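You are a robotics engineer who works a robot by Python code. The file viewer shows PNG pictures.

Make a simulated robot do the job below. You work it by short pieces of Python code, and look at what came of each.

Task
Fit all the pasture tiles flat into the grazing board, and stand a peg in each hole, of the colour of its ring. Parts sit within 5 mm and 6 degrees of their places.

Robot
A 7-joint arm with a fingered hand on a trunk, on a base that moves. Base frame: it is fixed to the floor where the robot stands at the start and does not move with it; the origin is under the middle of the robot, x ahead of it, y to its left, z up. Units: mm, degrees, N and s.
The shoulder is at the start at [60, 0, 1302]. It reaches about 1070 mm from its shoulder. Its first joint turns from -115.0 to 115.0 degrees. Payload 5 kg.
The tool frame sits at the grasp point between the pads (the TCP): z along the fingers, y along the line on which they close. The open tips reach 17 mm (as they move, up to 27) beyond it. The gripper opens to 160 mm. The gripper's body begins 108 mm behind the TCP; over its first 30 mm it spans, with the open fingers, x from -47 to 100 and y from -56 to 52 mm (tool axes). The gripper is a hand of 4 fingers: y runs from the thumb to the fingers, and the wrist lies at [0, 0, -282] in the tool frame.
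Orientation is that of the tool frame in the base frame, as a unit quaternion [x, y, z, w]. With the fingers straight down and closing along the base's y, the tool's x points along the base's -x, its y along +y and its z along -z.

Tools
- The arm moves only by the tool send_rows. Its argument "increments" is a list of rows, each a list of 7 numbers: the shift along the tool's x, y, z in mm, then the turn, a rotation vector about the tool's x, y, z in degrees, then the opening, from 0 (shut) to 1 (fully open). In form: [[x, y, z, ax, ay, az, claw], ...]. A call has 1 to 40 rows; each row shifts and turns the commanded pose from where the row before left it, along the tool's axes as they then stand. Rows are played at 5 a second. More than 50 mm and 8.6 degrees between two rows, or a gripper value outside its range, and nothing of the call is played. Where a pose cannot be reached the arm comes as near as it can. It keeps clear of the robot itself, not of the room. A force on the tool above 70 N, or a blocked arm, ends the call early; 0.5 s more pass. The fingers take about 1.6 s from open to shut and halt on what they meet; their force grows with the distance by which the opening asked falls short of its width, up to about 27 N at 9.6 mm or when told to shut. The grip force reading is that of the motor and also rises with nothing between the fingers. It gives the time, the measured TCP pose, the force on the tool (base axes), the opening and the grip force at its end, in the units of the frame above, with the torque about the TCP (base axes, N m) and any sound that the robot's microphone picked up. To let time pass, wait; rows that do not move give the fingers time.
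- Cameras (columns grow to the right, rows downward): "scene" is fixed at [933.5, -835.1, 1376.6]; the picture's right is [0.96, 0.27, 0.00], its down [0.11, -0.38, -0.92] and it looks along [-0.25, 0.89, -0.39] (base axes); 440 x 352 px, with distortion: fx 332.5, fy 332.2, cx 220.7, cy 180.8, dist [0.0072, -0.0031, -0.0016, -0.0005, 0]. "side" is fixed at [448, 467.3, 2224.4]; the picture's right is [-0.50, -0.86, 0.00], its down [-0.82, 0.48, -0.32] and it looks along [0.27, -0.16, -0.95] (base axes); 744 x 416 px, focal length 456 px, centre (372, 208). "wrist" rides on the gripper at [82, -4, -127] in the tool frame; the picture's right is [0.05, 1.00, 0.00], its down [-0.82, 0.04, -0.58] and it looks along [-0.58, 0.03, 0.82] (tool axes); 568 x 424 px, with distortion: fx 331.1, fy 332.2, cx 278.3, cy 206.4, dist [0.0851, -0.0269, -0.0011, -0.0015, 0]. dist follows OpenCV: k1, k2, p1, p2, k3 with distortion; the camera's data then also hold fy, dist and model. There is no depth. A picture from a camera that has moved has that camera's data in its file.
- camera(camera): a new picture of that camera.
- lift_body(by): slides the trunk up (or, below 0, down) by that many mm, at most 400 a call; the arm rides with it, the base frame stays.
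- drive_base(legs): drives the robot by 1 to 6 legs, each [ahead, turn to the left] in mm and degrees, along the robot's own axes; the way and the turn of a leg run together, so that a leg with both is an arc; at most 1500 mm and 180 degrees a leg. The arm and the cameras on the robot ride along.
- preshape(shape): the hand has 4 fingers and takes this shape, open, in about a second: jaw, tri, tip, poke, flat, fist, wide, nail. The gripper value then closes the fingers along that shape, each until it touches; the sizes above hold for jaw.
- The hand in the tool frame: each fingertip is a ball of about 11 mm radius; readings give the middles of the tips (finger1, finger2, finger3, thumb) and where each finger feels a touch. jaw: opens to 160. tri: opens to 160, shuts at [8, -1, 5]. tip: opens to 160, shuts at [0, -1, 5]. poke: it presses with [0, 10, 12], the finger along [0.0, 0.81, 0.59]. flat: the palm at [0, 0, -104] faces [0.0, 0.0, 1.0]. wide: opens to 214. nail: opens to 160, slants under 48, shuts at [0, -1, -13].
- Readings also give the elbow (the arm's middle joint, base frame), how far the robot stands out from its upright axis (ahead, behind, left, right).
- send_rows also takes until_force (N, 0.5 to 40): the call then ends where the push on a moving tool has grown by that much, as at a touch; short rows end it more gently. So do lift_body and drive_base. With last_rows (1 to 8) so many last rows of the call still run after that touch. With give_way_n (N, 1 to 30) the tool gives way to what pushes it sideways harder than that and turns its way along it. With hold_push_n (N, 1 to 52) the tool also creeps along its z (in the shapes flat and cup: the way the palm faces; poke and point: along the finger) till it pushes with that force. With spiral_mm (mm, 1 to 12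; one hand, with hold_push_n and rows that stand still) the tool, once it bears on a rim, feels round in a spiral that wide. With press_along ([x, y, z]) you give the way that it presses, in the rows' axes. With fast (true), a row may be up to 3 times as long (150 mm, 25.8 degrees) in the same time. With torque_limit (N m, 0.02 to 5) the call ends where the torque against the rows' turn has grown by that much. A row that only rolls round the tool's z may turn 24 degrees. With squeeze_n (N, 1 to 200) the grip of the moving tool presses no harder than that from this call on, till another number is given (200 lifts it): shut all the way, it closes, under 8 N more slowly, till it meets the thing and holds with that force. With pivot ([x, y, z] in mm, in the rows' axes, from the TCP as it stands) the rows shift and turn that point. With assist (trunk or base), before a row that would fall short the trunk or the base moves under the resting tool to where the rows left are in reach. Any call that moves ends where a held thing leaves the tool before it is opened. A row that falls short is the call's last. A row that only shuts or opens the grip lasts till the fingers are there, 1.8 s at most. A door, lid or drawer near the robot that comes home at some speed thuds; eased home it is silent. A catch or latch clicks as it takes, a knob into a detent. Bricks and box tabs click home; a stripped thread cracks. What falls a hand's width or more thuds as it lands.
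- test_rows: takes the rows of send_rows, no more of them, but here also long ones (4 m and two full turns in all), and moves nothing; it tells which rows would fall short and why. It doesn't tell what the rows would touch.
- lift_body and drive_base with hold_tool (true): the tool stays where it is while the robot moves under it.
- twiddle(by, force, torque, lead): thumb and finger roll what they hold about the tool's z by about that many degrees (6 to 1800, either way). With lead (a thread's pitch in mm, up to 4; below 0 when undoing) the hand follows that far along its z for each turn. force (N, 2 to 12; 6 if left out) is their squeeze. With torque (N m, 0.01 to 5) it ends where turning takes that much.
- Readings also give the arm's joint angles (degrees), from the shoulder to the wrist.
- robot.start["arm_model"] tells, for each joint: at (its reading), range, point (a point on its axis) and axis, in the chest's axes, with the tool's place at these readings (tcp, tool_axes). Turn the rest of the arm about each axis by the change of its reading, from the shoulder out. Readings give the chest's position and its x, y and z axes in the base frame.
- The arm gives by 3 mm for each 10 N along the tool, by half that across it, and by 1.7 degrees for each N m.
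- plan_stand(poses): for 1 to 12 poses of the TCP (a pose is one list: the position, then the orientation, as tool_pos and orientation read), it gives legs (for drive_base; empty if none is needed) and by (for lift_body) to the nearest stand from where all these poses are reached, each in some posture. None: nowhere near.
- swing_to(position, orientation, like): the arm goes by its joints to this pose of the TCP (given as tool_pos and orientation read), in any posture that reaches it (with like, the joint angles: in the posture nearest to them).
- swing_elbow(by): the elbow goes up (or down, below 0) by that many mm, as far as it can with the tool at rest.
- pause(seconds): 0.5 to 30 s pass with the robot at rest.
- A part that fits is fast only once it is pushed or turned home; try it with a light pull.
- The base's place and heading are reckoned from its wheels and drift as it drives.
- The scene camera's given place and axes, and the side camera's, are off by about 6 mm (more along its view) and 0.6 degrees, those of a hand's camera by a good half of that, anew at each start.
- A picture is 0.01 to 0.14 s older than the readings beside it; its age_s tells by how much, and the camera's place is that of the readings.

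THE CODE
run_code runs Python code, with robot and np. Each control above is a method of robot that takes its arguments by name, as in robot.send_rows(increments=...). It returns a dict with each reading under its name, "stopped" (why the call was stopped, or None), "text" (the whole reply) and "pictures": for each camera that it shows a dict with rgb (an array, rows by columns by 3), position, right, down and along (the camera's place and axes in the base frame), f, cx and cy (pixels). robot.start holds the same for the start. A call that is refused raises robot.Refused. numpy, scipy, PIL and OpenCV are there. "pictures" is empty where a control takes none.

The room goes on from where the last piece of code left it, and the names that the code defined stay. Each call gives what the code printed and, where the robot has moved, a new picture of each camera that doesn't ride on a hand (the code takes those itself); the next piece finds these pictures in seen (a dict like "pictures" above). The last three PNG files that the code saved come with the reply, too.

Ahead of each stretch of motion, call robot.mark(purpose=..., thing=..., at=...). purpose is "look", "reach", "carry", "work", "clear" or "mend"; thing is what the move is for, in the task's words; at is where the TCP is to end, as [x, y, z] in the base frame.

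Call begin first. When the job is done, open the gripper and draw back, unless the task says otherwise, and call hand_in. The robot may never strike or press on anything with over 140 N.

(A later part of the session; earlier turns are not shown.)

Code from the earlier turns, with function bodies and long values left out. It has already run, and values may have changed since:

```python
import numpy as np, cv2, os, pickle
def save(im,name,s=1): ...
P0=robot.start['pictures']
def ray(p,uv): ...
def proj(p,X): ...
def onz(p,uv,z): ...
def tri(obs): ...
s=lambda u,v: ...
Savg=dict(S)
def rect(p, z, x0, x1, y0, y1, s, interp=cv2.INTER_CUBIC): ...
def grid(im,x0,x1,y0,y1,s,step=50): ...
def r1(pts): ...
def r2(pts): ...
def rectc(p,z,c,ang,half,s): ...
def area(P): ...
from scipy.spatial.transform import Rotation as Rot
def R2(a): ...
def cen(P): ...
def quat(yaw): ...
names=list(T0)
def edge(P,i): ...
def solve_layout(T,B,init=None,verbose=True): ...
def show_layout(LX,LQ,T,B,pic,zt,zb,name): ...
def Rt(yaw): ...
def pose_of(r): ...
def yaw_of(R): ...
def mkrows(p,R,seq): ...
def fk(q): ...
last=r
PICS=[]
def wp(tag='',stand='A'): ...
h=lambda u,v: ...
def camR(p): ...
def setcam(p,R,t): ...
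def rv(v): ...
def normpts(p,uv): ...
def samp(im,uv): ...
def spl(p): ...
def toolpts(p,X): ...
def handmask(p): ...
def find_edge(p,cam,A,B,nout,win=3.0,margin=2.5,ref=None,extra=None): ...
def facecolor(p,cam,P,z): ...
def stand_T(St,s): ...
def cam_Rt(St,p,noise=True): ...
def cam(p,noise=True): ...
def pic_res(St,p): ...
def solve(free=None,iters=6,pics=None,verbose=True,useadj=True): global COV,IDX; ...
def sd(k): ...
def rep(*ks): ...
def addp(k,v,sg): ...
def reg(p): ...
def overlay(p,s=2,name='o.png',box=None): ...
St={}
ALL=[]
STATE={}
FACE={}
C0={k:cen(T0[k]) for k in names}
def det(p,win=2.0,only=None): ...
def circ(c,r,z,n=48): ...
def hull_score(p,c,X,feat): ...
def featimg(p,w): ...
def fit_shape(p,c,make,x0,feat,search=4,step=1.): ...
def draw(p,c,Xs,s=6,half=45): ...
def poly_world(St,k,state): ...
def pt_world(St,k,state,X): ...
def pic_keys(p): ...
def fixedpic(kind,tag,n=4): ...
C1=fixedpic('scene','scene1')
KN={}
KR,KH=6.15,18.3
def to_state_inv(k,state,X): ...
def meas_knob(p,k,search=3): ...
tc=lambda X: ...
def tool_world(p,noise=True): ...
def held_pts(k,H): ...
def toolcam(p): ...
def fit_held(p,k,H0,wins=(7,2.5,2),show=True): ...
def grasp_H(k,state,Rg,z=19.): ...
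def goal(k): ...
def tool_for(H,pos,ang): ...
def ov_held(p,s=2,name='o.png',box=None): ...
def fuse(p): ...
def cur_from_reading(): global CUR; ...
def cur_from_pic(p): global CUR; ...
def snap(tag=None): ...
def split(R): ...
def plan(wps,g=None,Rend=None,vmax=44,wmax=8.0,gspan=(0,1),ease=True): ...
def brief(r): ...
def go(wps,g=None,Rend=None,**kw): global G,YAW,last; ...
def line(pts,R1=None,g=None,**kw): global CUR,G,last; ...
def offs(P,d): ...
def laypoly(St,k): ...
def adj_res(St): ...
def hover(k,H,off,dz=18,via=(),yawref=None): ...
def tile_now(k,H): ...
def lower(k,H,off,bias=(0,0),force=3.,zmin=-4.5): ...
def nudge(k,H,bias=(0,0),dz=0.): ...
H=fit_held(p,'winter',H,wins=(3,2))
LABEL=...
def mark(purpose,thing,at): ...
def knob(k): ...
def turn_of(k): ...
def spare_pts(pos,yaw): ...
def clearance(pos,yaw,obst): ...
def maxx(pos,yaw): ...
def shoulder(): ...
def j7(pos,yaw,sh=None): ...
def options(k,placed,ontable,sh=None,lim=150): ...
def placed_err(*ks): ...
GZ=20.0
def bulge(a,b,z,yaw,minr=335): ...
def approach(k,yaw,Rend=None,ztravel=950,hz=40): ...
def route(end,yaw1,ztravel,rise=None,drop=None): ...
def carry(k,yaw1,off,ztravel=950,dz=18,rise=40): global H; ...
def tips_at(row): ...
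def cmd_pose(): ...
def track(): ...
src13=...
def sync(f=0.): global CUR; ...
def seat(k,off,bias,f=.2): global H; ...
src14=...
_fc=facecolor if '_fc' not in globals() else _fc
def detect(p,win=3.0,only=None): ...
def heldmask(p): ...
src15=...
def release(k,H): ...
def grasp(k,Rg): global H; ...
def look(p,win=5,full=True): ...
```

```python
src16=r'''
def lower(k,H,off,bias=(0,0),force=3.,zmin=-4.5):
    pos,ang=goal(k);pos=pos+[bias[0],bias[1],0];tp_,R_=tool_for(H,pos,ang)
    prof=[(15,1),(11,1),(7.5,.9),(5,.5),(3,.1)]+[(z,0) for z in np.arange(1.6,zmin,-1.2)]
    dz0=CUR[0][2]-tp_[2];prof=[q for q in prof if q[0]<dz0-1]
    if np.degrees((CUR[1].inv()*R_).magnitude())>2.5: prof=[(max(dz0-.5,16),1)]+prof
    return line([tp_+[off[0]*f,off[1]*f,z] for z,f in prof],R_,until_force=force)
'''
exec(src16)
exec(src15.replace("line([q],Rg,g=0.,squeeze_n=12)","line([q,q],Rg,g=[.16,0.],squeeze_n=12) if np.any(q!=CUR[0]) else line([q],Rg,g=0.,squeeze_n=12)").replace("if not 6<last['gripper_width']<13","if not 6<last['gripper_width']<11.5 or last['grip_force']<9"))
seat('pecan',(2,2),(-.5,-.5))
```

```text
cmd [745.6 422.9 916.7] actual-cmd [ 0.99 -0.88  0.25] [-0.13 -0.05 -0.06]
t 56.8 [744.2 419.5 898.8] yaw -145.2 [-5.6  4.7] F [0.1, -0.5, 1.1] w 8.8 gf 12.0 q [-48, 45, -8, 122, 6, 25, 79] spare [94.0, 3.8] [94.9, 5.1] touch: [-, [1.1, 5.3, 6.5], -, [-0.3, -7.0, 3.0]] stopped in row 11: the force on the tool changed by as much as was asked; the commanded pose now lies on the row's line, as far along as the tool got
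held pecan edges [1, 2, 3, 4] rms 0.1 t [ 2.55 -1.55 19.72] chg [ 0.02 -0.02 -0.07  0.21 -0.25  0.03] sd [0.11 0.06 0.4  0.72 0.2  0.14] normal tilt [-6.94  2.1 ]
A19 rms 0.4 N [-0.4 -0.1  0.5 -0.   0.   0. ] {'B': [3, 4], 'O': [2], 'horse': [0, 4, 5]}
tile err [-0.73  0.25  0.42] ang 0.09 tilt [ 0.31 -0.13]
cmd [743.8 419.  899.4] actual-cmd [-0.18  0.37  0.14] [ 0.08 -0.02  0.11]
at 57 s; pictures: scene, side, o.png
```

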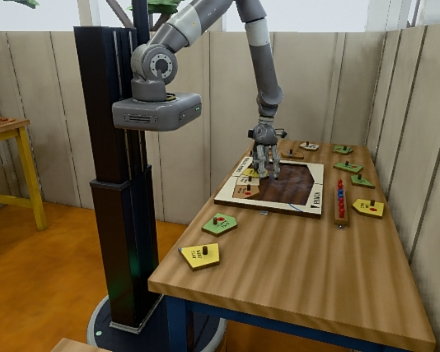

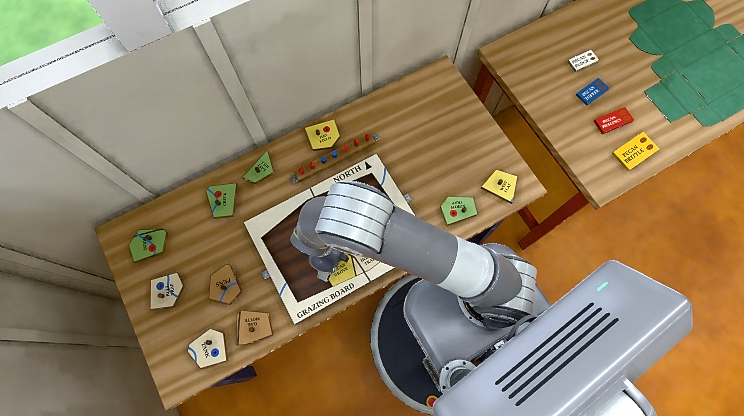

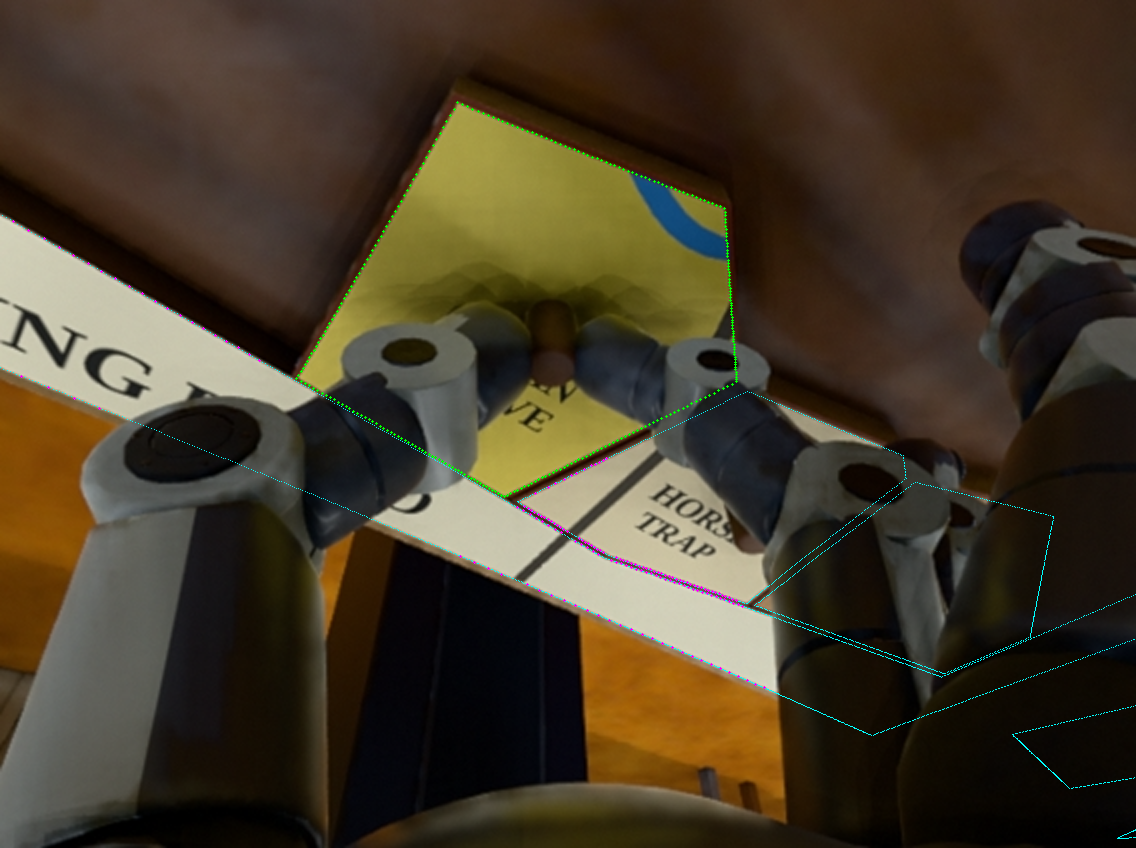

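```python
p=release('pecan',H)
pl=['winter','horse','pecan'];tb=[k for k in names if k not in pl]
for k in ['west','north']:
    o=options(k,pl,tb);print(k,[x[:2] for x in o if min(x[2:4])>=15 and not x[4]]);pl.append(k);tb.remove(k)
p=approach('west',-145,ztravel=942)
```

```text
t 58.5 [743.9 419.6 904.3] yaw -145.2 [-5.6  4.7] F [-0.6, 0.0, -0.9] w 30.9 gf 0.1 q [-48, 44, -8, 122, 6, 25, 79] spare [122.5, -12.1] [123.0, -14.1]
A20 rms 0.3 N [ 0.   0.2 -0.4  0.1 -0.  -0. ] {'B': [3, 4], 'O': [2], 'pecan': [0, 1, 2, 3, 4], 'horse': [0, 3, 4, 5]}
pecan off its place [-0.75  0.02  0.12] sd [0.31 0.31 0.16]
west [(-160, -188), (-155, -183), (-150, -178), (-145, -173), (-140, -168), (-135, -163), (-130, -158), (-125, -153), (-120, -148), (-115, -143), (-110, -138), (-105, -133), (-100, -128), (-95, -123), (-90, -118), (-85, -113), (-80, -108), (-75, -103), (-70, -98), (-65, -93), (-60, -88), (-55, -83), (-50, -78), (-45, -73), (-40, -68), (-35, -63), (-30, -58), (-25, -53), (-20, -48), (-15, -43), (5, -23), (10, -18)]
north [(-270, -68), (-265, -63), (-260, -58), (-255, -53), (-250, -48), (-245, -43), (-240, -38), (-235, -33), (-230, -28), (-225, -23), (-220, -18), (-215, -13), (-210, -8), (-205, -3), (-200, 2), (-195, 7), (-190, 12), (-185, 17), (-180, 22), (-175, 27), (-170, 32), (-165, 37), (-160, 42), (-155, 47), (-150, 52), (-40, -198), (-35, -193), (-30, -188)]
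t 62.0 [ 713.3 -154.4  932.3] yaw -145.1 [0.1 0.1] F [-0.4, -0.1, -0.5] w 47.0 gf 0.0 q [53, 39, 4, 124, -14, 20, 8] spare [125.0, -14.7] [124.9, -15.3]
A21 rms 0.1 N [-0.4  0.1  0.3  0.   0.   0. ] {'north': [1, 2], 'west': [0, 1, 2, 3]}
west knob [ 709.02 -154.06] moved [-1.52 -0.84] score 5.6
at 62 s; pictures: scene, side, o.png
```

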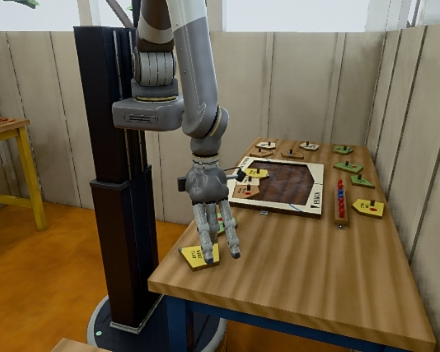

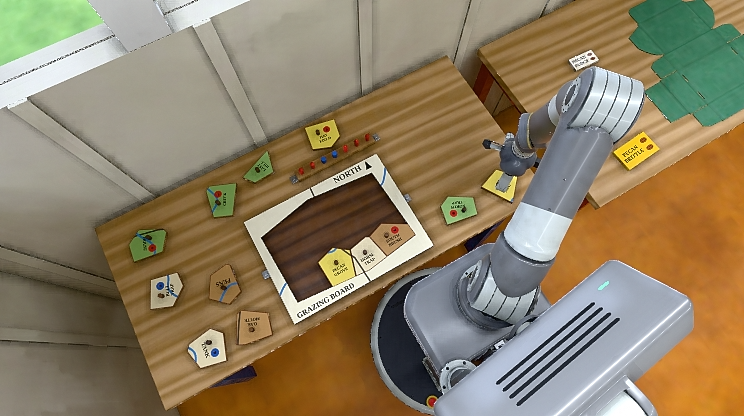

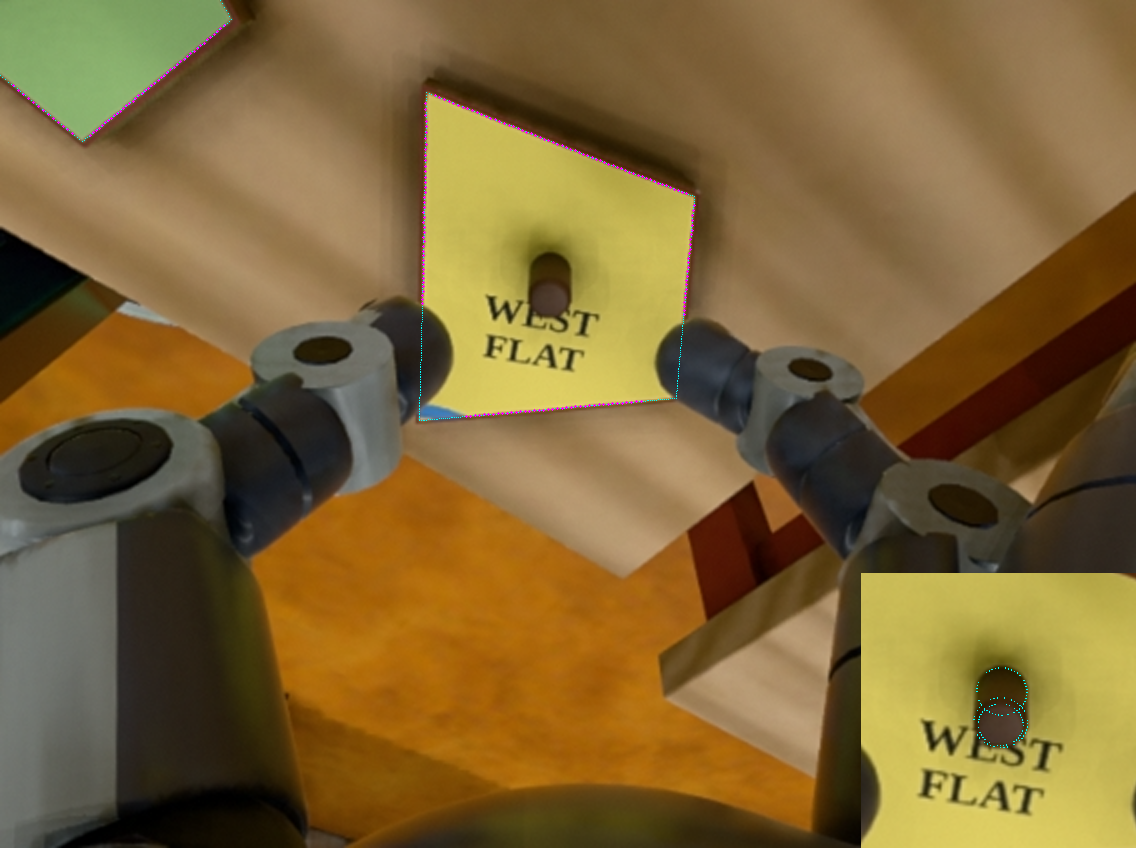

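```python
grasp('west',Rt(-145))
p=carry('west',-173,(0,-2.5));rep('L_west','gap')
```

```text
cmd [ 711.4 -153.5  933.1] actual-cmd [ 1.07 -0.53 -0.04] [0.23 0.07 0.03]
t 63.6 [ 707.5 -154.   891.8] yaw -145.1 [-0.   0.1] F [0.7, 0.1, 0.3] w 25.7 gf 0.1 q [52, 45, 3, 123, -13, 14, 10] spare [119.4, -10.4] [122.2, -12.2]
knob in tool [ 0.6 -0.3 19.9] score 4.4
t 65.1 [ 707.7 -153.9  891.8] yaw -145.1 [-0.   0.1] F [0.1, 0.1, 0.2] w 9.8 gf 12.9 q [52, 45, 3, 123, -13, 14, 10] spare [113.2, -6.8] [111.2, -3.8] mean force: [0.11, -0.04, 0.27] touch: [-, [0.2, 6.2, 6.1], -, [0.0, -7.3, 3.6]]
t 70.0 [825.  536.2 915.8] yaw -173.1 [-1.2 -0.3] F [-0.3, -0.1, -0.8] w 9.6 gf 11.8 q [-59, 50, -17, 104, 15, 35, 100] spare [95.8, 4.4] [98.0, 2.6] touch: [-, [-0.1, 6.2, 5.9], -, [-0.2, -6.8, 3.7]]
held west edges [0, 1, 2, 3] rms 0.1 t [ 1.61 -1.56 19.42] chg [ 1.61 -1.16 -0.08  1.07  1.41 -0.1 ] sd [0.09 0.09 0.28 0.72 0.21 0.22] normal tilt [-1.4   2.47]
A22 rms 0.4 N [-0.3 -0.7  0.1 -0.1  0.  -0.1] {'B': [4, 5], 'O': [2, 3], 'pecan': [0, 1], 'oak': [1]}
tile err [ 1.57 -1.15 17.66] ang 0.01 tilt [-1.39 -1.35]
L_west [815.44 535.89 -28.08] +- [0.67 0.62 0.3 ]
gap [4.07 2.04] +- [0.32 0.37]
at 70 s; pictures: scene, side, o.png
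```

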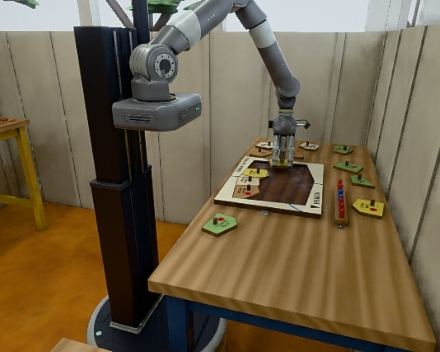

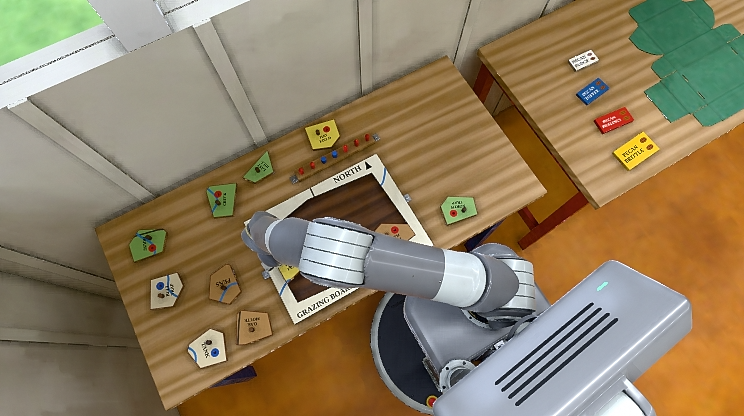

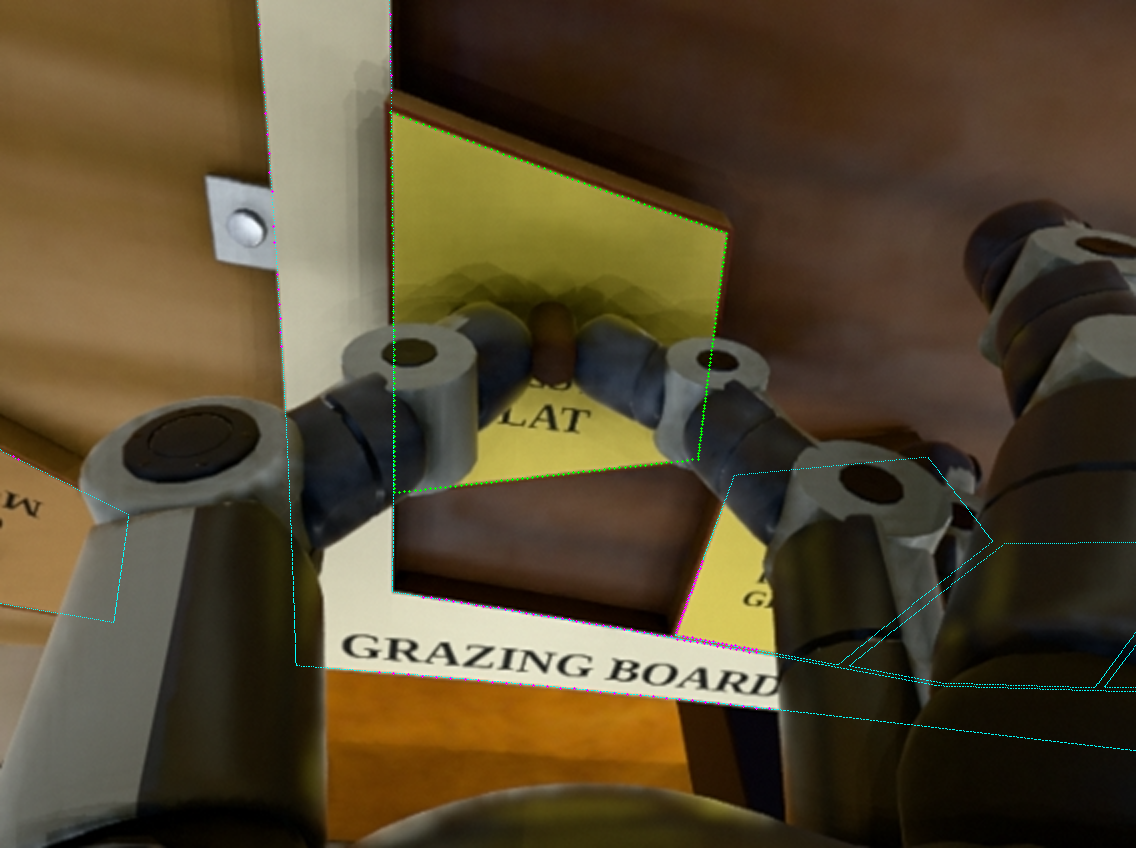

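```python
e=seat('west',(0,-2),(.3,.2))
```

```text
cmd [824.3 534.3 915.7] actual-cmd [0.78 1.16 0.56] [ 0.23 -0.08 -0.02]
t 72.6 [824.3 537.4 900.5] yaw -173.1 [-2.7  1.2] F [-0.3, -0.6, 1.9] w 9.7 gf 12.2 q [-58, 53, -17, 100, 14, 38, 100] spare [95.8, 4.4] [98.0, 2.6] touch: [-, [-0.4, 6.6, 6.5], -, [-0.1, -7.4, 4.7]] stopped in row 10: the force on the tool changed by as much as was asked; the commanded pose now lies on the row's line, as far along as the tool got
held west edges [0, 1, 3] rms 0.2 t [ 1.73 -1.28 18.82] chg [ 0.12  0.28 -0.6   0.37 -0.5   0.18] sd [0.16 0.12 0.52 1.01 1.35 0.28] normal tilt [-0.91  2.83]
A23 rms 0.4 N [ 0.5  0.5 -0.2  0.  -0.1  0. ] {'B': [4, 5], 'O': [2, 3], 'pecan': [0, 1]}
tile err [0.84 0.49 1.66] ang -0.05 tilt [ 0.51 -0.31]
cmd [824.2 537.1 898.7] actual-cmd [0.39 0.48 1.08] [ 0.04 -0.02  0.07]
at 73 s; pictures: scene, side, o.png
```

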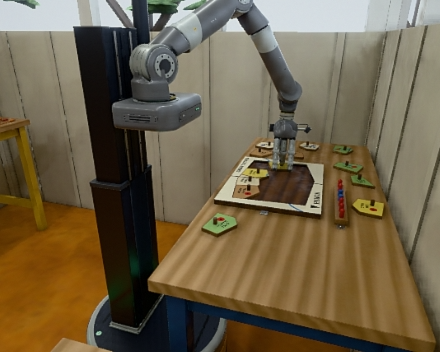

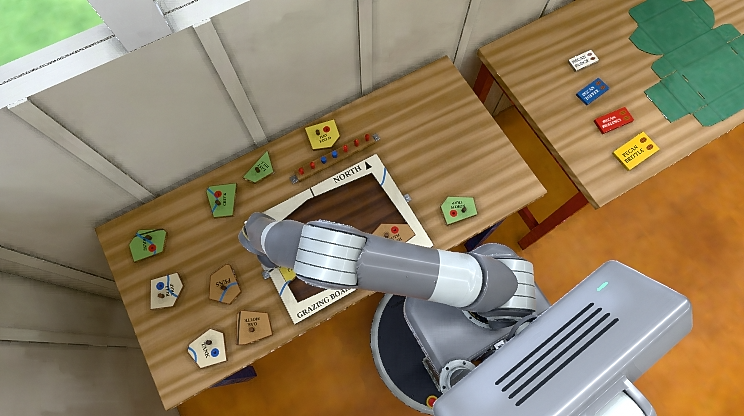

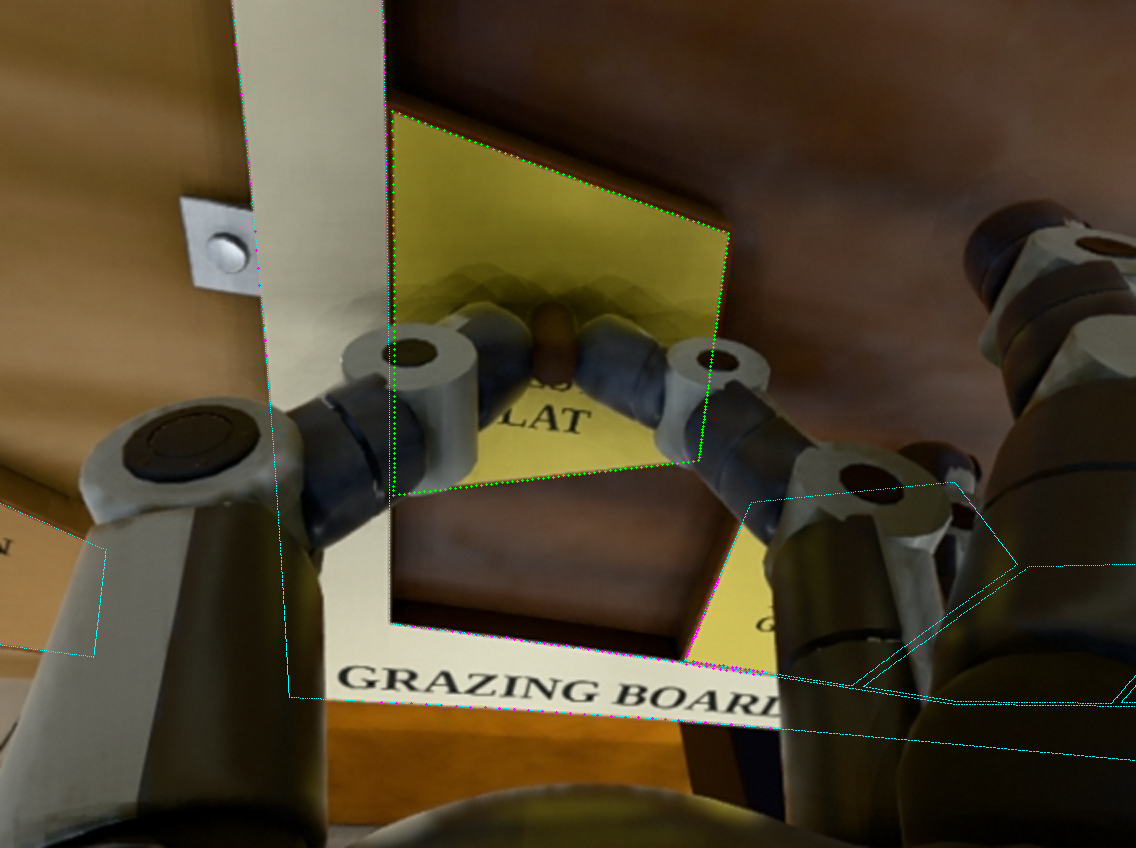

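```python
p=release('west',H);rep('zp')
p=approach('north',-160,ztravel=942)
```

```text
t 74.3 [824.3 537.  904.1] yaw -173.1 [-2.7  1.2] F [-0.7, -0.1, 0.4] w 28.9 gf 0.0 q [-59, 53, -17, 101, 14, 38, 99] spare [122.4, -13.3] [122.1, -11.6]
A24 rms 0.6 N [ 0.6 -0.1  0.2  0.  -0.1  0.1] {'B': [4, 5], 'O': [2, 3], 'pecan': [0, 1], 'west': [0, 1, 2, 3]}
west off its place [ 0.13  0.73 -0.07] sd [0.42 0.37 0.19]
zp [879.78] +- [0.6]
t 78.4 [689.1  -2.1 932.1] yaw -160.4 [-0.1 -0. ] F [0.3, -0.3, -0.2] w 46.1 gf 0.1 q [33, 33, 0, 144, 2, 3, 32] spare [124.8, -15.0] [124.8, -14.9]
A25 rms 0.2 N [-0.1 -0.1  0.1 -0.   0.   0. ] {'north': [0, 1, 2, 3]}
north knob [689.89  -2.89] moved [-1.35 -0.93] score 5.2
   ring [699.09  28.36] moved [-0.89 -0.42] score 7.5
at 78 s; pictures: scene, side, o.png
```

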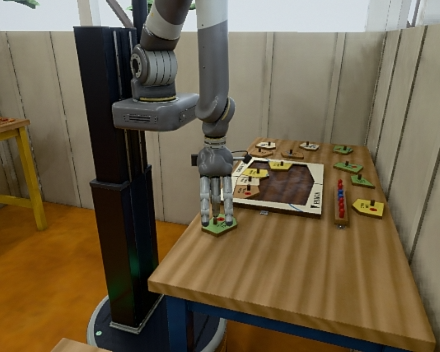

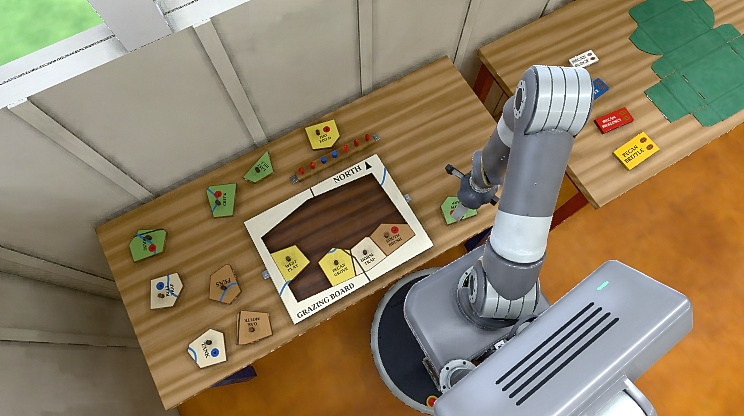

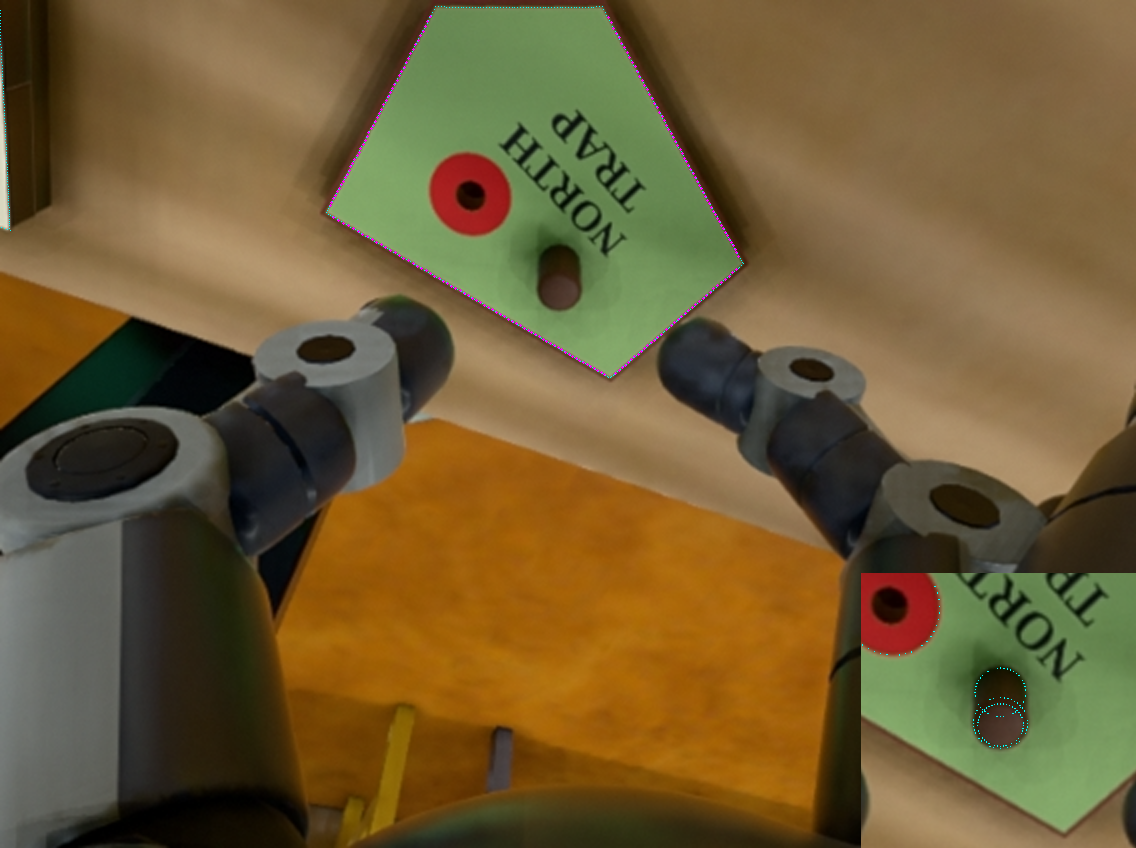

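```python
grasp('north',Rt(-160))
p=carry('north',42,(0.2,-4),ztravel=948,rise=32);rep('L_north','gap');placed_err('west')
```

```text
cmd [689.8  -1.6 931.2] actual-cmd [-0.37 -0.53  0.82] [-0.04  0.06 -0.27]
t 80.1 [689.6  -2.5 891.8] yaw -160.0 [-0.1 -0. ] F [0.1, -0.2, 0.6] w 25.7 gf 0.0 q [34, 41, 0, 142, 4, -3, 33] spare [122.0, -13.2] [124.8, -14.9]
knob in tool [ 0.1  0.5 19.6] score 4.1
t 81.6 [689.6  -2.6 891.5] yaw -160.0 [-0.1 -0. ] F [0.1, 1.0, 0.3] w 9.7 gf 12.2 q [34, 41, 0, 142, 4, -3, 33] spare [112.7, -4.6] [111.8, -5.6] mean force: [-0.21, 0.03, 0.17] touch: [-, [0.6, 5.9, 5.4], -, [-0.3, -6.5, 4.1]]
t 87.7 [910.7 534.1 915.7] yaw 42.6 [1. 1.] F [0.0, -0.7, -1.0] w 9.6 gf 11.7 q [-14, 61, 34, 90, -57, 51, -79] spare [98.9, 2.9] [99.9, 3.3] touch: [-, [-0.1, 6.1, 6.1], -, [-0.4, -6.6, 3.8]]
held north edges [0, 1, 2, 3, 4] rms 0.4 t [-0.3  -0.51 18.83] chg [-0.3  -0.11 -0.67  0.99 -2.66  0.84] sd [0.05 0.06 0.15 0.25 0.4  0.12] normal tilt [2.63 2.41]
A26 rms 0.2 N [ 0.6  0.3  0.1 -0.1  0.1  0.1] {'B': [0, 5], 'O': [0, 3], 'west': [0, 3], 'creek': [2, 3, 4]}
tile err [ 0.5  -3.36 17.34] ang -0.70 tilt [-2.51 -0.86]
L_north [ 900.68  526.1  -157.59] +- [0.45 0.5  0.16]
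gap [3.94 1.91] +- [0.3  0.36]
west off its place [ 0.21  0.64 -0.03] sd [0.36 0.32 0.17]
at 88 s; pictures: scene, side, o.png
```

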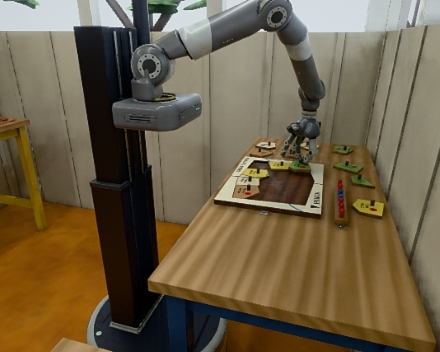

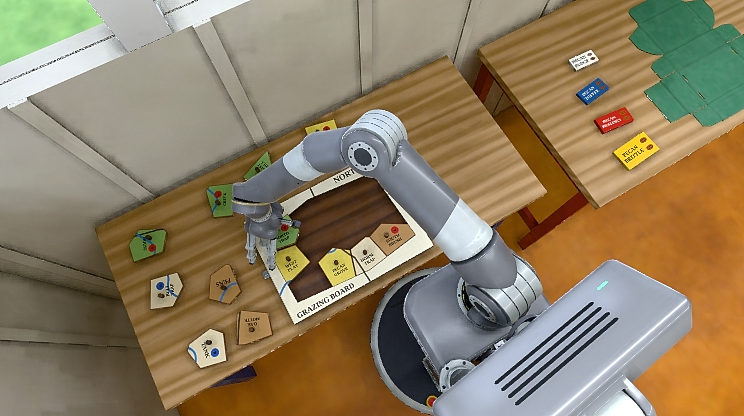

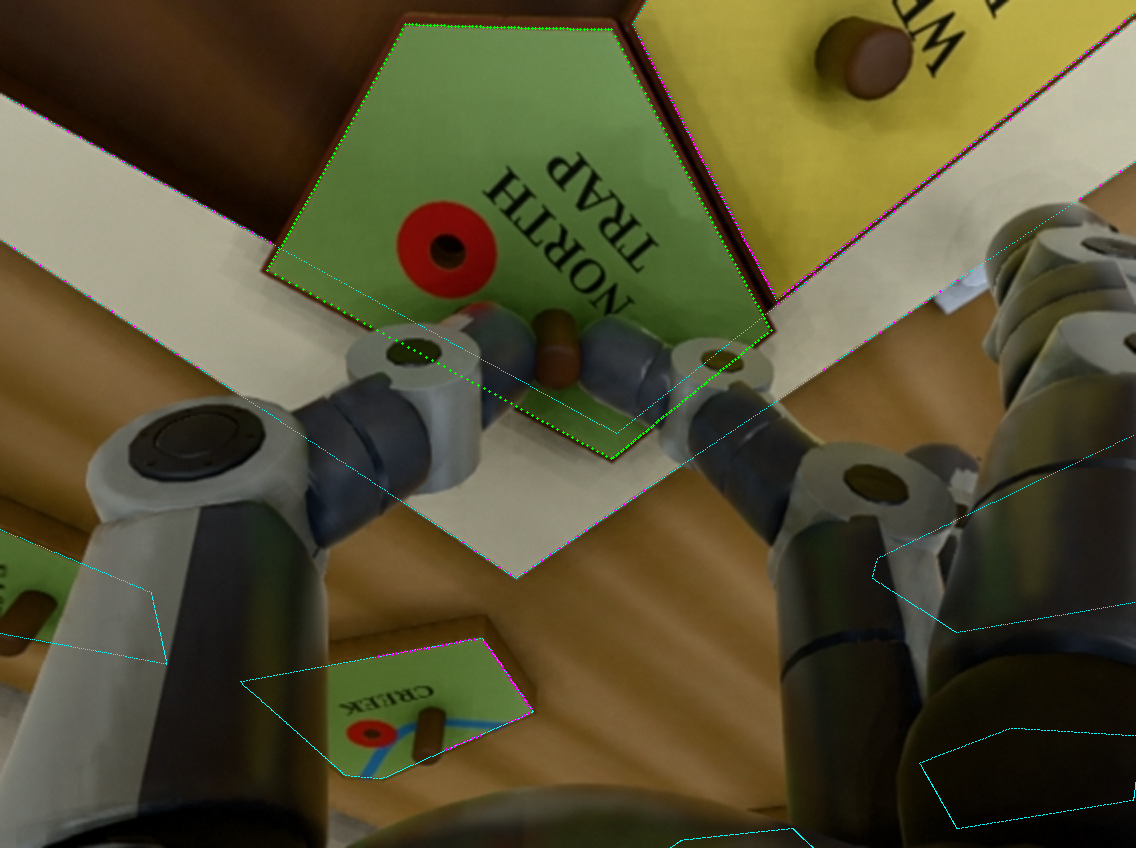

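```python
ZP=879.6
e=seat('north',(-.2,-4),(0.,.3),f=.4)
```

```text
cmd [910.4 535.3 916.5] actual-cmd [ 0.9  -0.1  -1.12] [-0.18  0.11  0.05]
t 90.4 [911.9 538.7 898.5] yaw 43.1 [0.1 3.4] F [-0.6, -0.8, 0.6] w 9.6 gf 12.0 q [-14, 64, 34, 86, -56, 54, -83] spare [98.9, 2.9] [99.9, 3.3] touch: [-, [-0.2, 6.2, 6.2], -, [0.5, -7.3, 5.0]] stopped in row 11: the force on the tool changed by as much as was asked; the commanded pose now lies on the row's line, as far along as the tool got
held north edges [0, 1, 2, 3, 4] rms 0.4 t [-0.24 -0.76 18.72] chg [ 0.05 -0.25 -0.11  0.29  0.33 -0.04] sd [0.05 0.06 0.15 0.24 0.39 0.13] normal tilt [2.3  2.69]
A27 rms 0.2 N [-0.3  0.2  0.5  0.  -0.  -0. ] {'B': [0, 5], 'O': [0, 3], 'west': [0, 3], 'creek': [2, 3]}
tile err [0.45 0.56 0.27] ang -0.16 tilt [-0.17  0.16]
cmd [911.6 538.9 897.7] actual-cmd [0.36 0.59 0.88] [ 0.2  -0.19 -0.2 ]
at 90 s; pictures: scene, side, o.png
```

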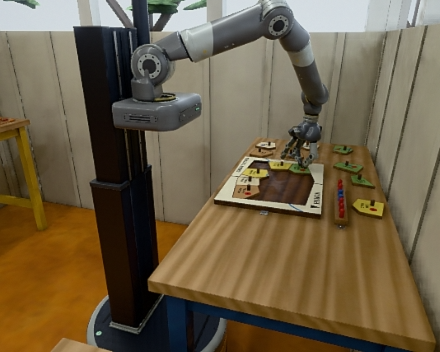

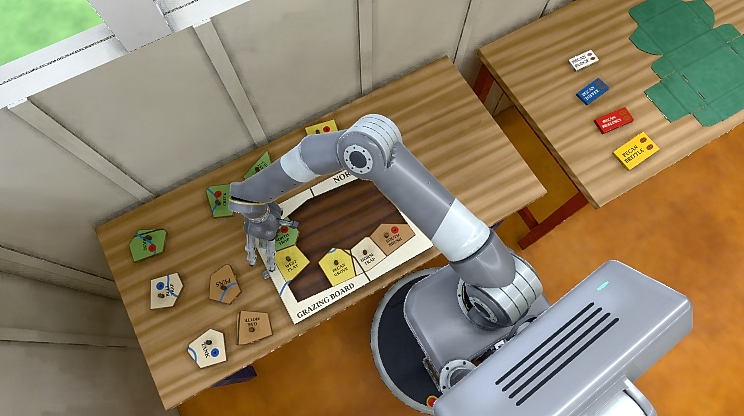

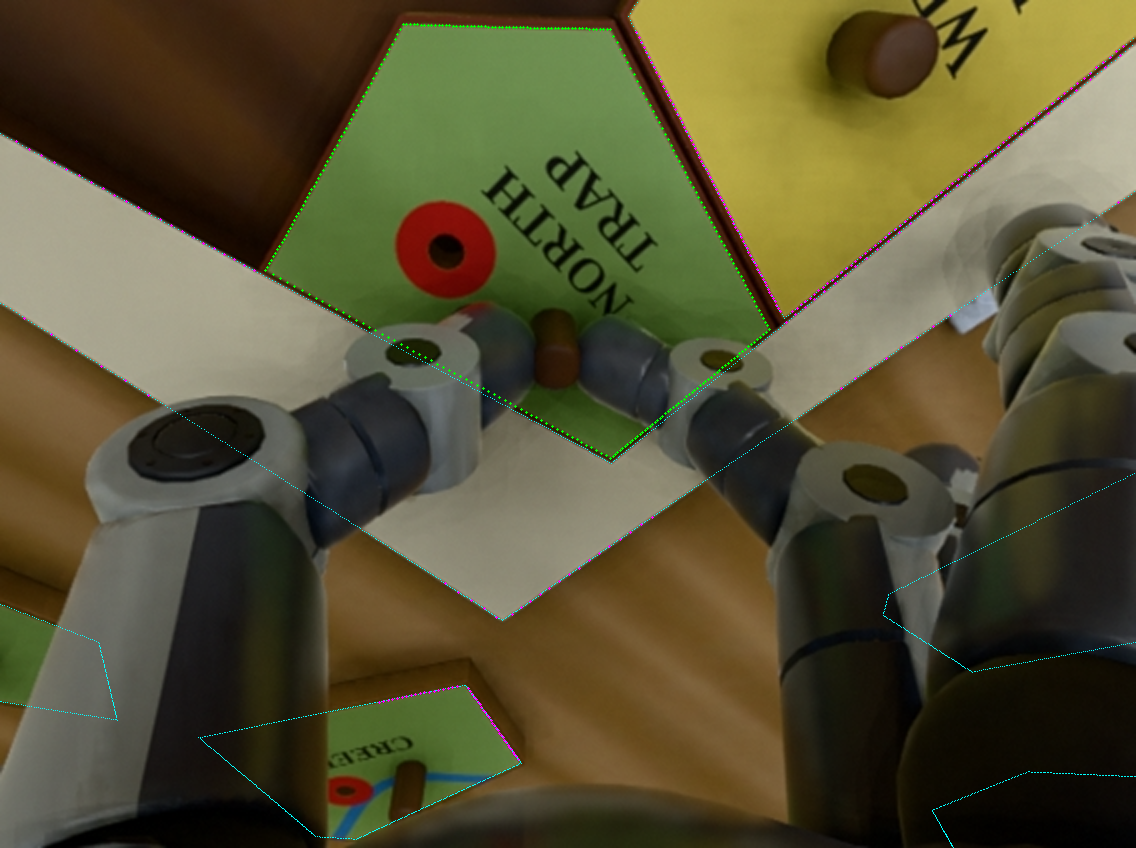

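```python
p=release('north',H)
save(Savg['rgb'][0:170,160:480],'a.png',4)
C2=fixedpic('scene','scene2');save(C2['rgb'][0:352,240:440],'b.png',4)
save(np.hstack([PICS[2]['rgb'],PICS[0]['rgb']]),'c.png',1.5)
```

```text
t 92.1 [911.7 539.6 902.8] yaw 43.1 [0.2 3.4] F [0.4, -0.2, -0.1] w 31.6 gf 0.0 q [-14, 64, 35, 86, -56, 54, -84] spare [124.1, -14.1] [120.8, -10.2]
A28 rms 0.2 N [ 0.1 -0.2  0.   0.  -0.   0. ] {'B': [0, 5], 'O': [0, 3], 'north': [0, 1, 3, 4], 'west': [0, 3], 'creek': [2, 3, 4]}
north off its place [ 0.41  0.63 -0.14] sd [0.29 0.3  0.17]
at 92 s; pictures: scene, side, a.png, b.png, c.png
```

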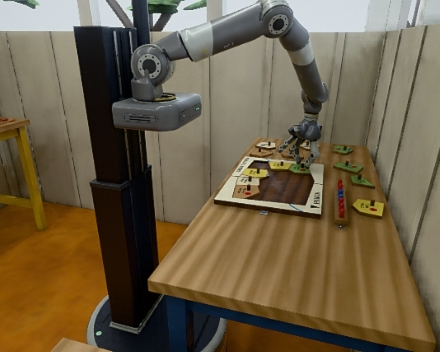

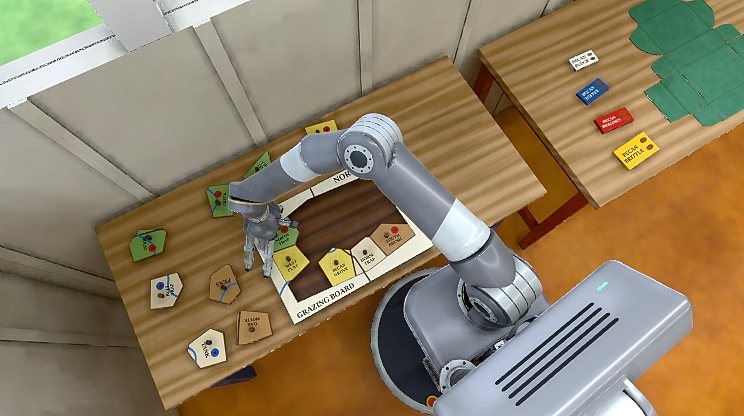

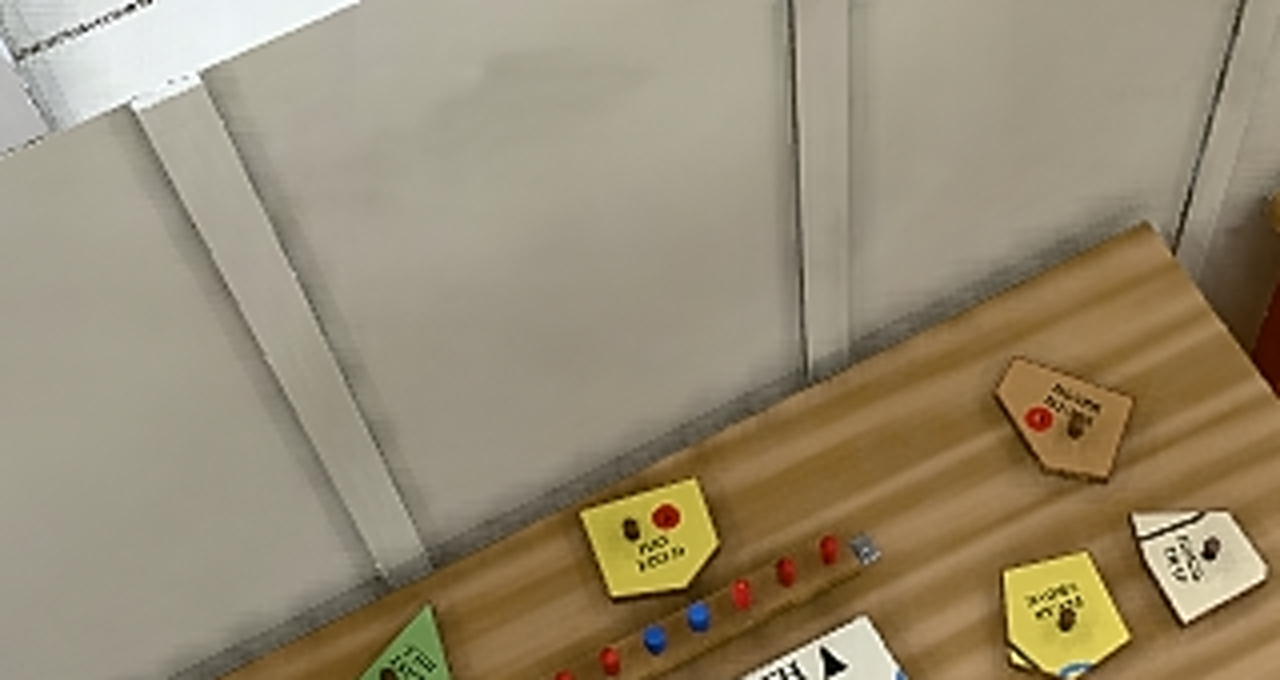

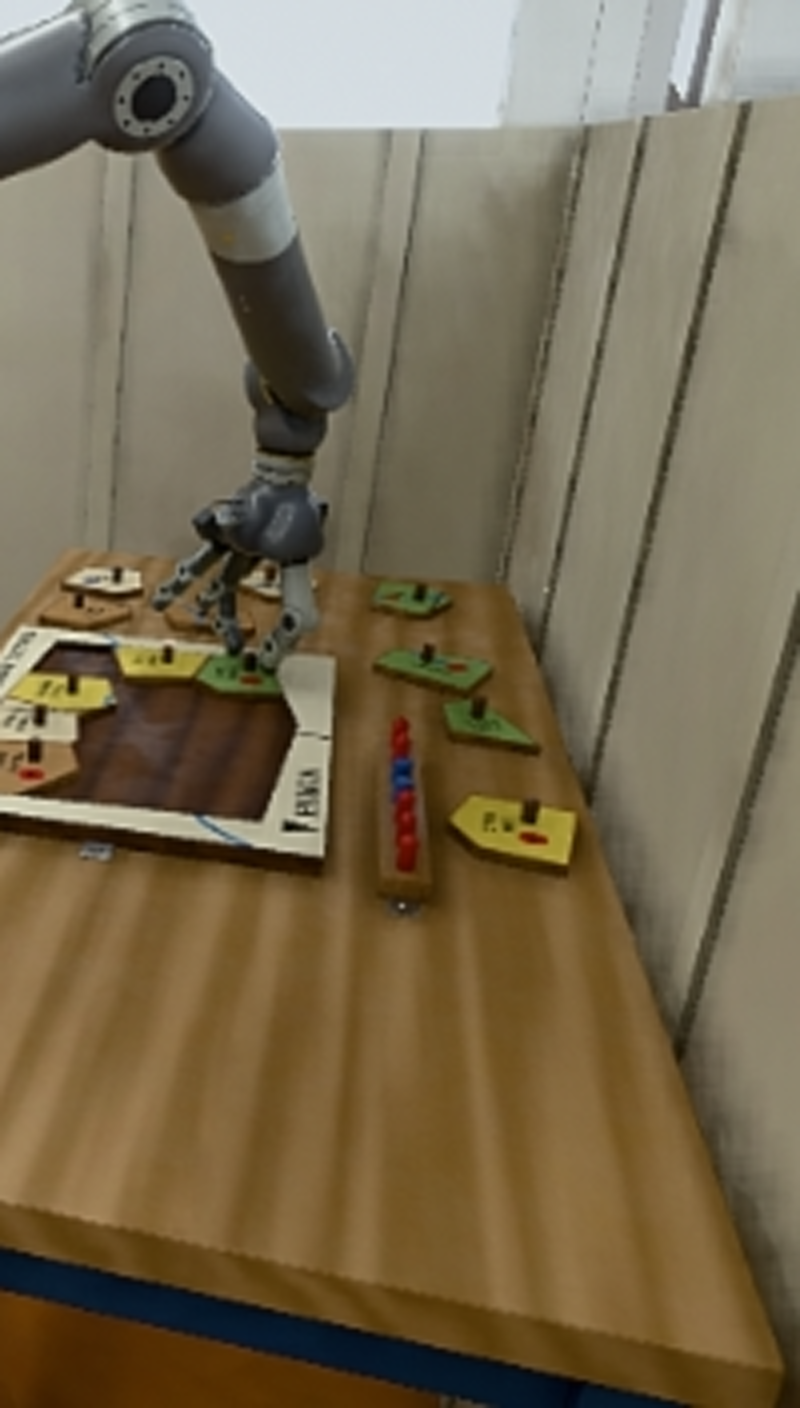

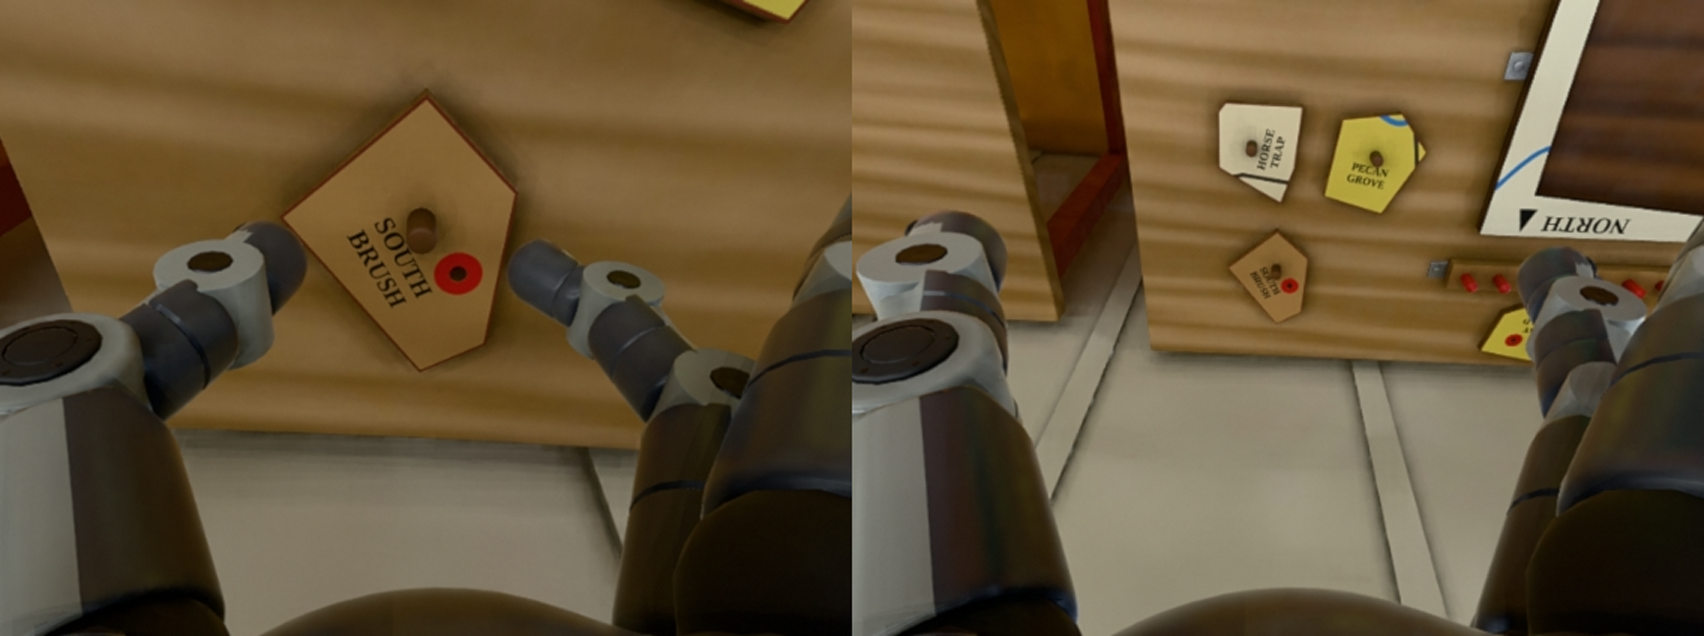

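```python
def vline(obs):
    A=[];b=[]
    for c,uvs in obs:
        for uv in uvs:
            d=ray(c,uv)[0][:2];d/=np.linalg.norm(d);n=np.array([d[1],-d[0]]);A.append(n);b.append(n@c['position'][:2])
    x=np.linalg.lstsq(np.array(A),np.array(b),rcond=None)[0];return np.round(x,1),np.round(np.array(A)@x-b,1)
C1['state']=dict(C1['state']);C0pic=dict(P0['scene']);C0pic.update(kind='scene',tag='scene0',state={});ALL.append(C0pic)
det(C0pic,4,only=['B','O','pecan','horse','west','north','hay']);solve(free=['C_scene'],verbose=False);det(C0pic,2,only=['B','O','pecan','horse','west','north','hay']);solve(free=['C_scene','b_scene'],pics=[C0pic]);C0pic['skip']=True;rep('C_scene')
a_=lambda u,v:((u+.5)/4-.5+160,(v+.5)/4-.5);b_=lambda u,v:((u+.5)/4-.5+240,(v+.5)/4-.5);c_=lambda u,v:((u+.5)/1.5-.5,(v+.5)/1.5-.5)
cs=cam(Savg);cc=cam(C0pic)
print('batten y~40, -y edge',vline([(cs,[a_(848,100),a_(848,330)]),(cam(PICS[0]),[c_(1353-852,368),c_(1398-852,580)]),(cam(PICS[2]),[c_(590,452),c_(620,540)])]))
print('batten y~40, +y edge',vline([(cs,[a_(797,100),a_(809,370)]),(cam(PICS[0]),[c_(1380-852,368),c_(1443-852,610)])]))
print('batten y~440',vline([(cs,[a_(203,80),a_(430,560)]),(cc,[b_(739,104),b_(590,800)])]))
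print('table far edge',onz(cs,[a_(1146,223),a_(500,540),a_(230,675)],860))
print('box',onz(cc,[(415,190)],1030), [np.round(cc['position']+ray(cc,(415,190))[0]*t) for t in (850,900,950)])
```

```text
cost 5 step 0.02 scene0:33/0.3
C_scene [10.5  -2.55  4.39  0.13 -0.2  -0.51] +- [1.05 1.19 1.16 0.06 0.06 0.06]
batten y~40, -y edge (array([1221.5,   16.8]), array([-0.2, -0.1, -0.1,  1.3, -0.2, -0.9]))
batten y~40, +y edge (array([1222.2,   56. ]), array([ 0.7, -0.7,  1.4, -1.4]))
batten y~440 (array([1231.5,  415.9]), array([-0.1,  0.1,  3.3, -3.3]))
table far edge [[1204.74961998 -280.43059949  860.        ]
 [1213.83616802  357.71230643  860.        ]
 [1215.27681164  602.63518598  860.        ]]
box [[1204.68117203   41.58671925 1030.        ]] [array([1172.,  -67., 1074.]), array([1185.,  -23., 1056.]), array([1199.,   22., 1038.])]
at 92 s; pictures: none, as the robot has not moved
```

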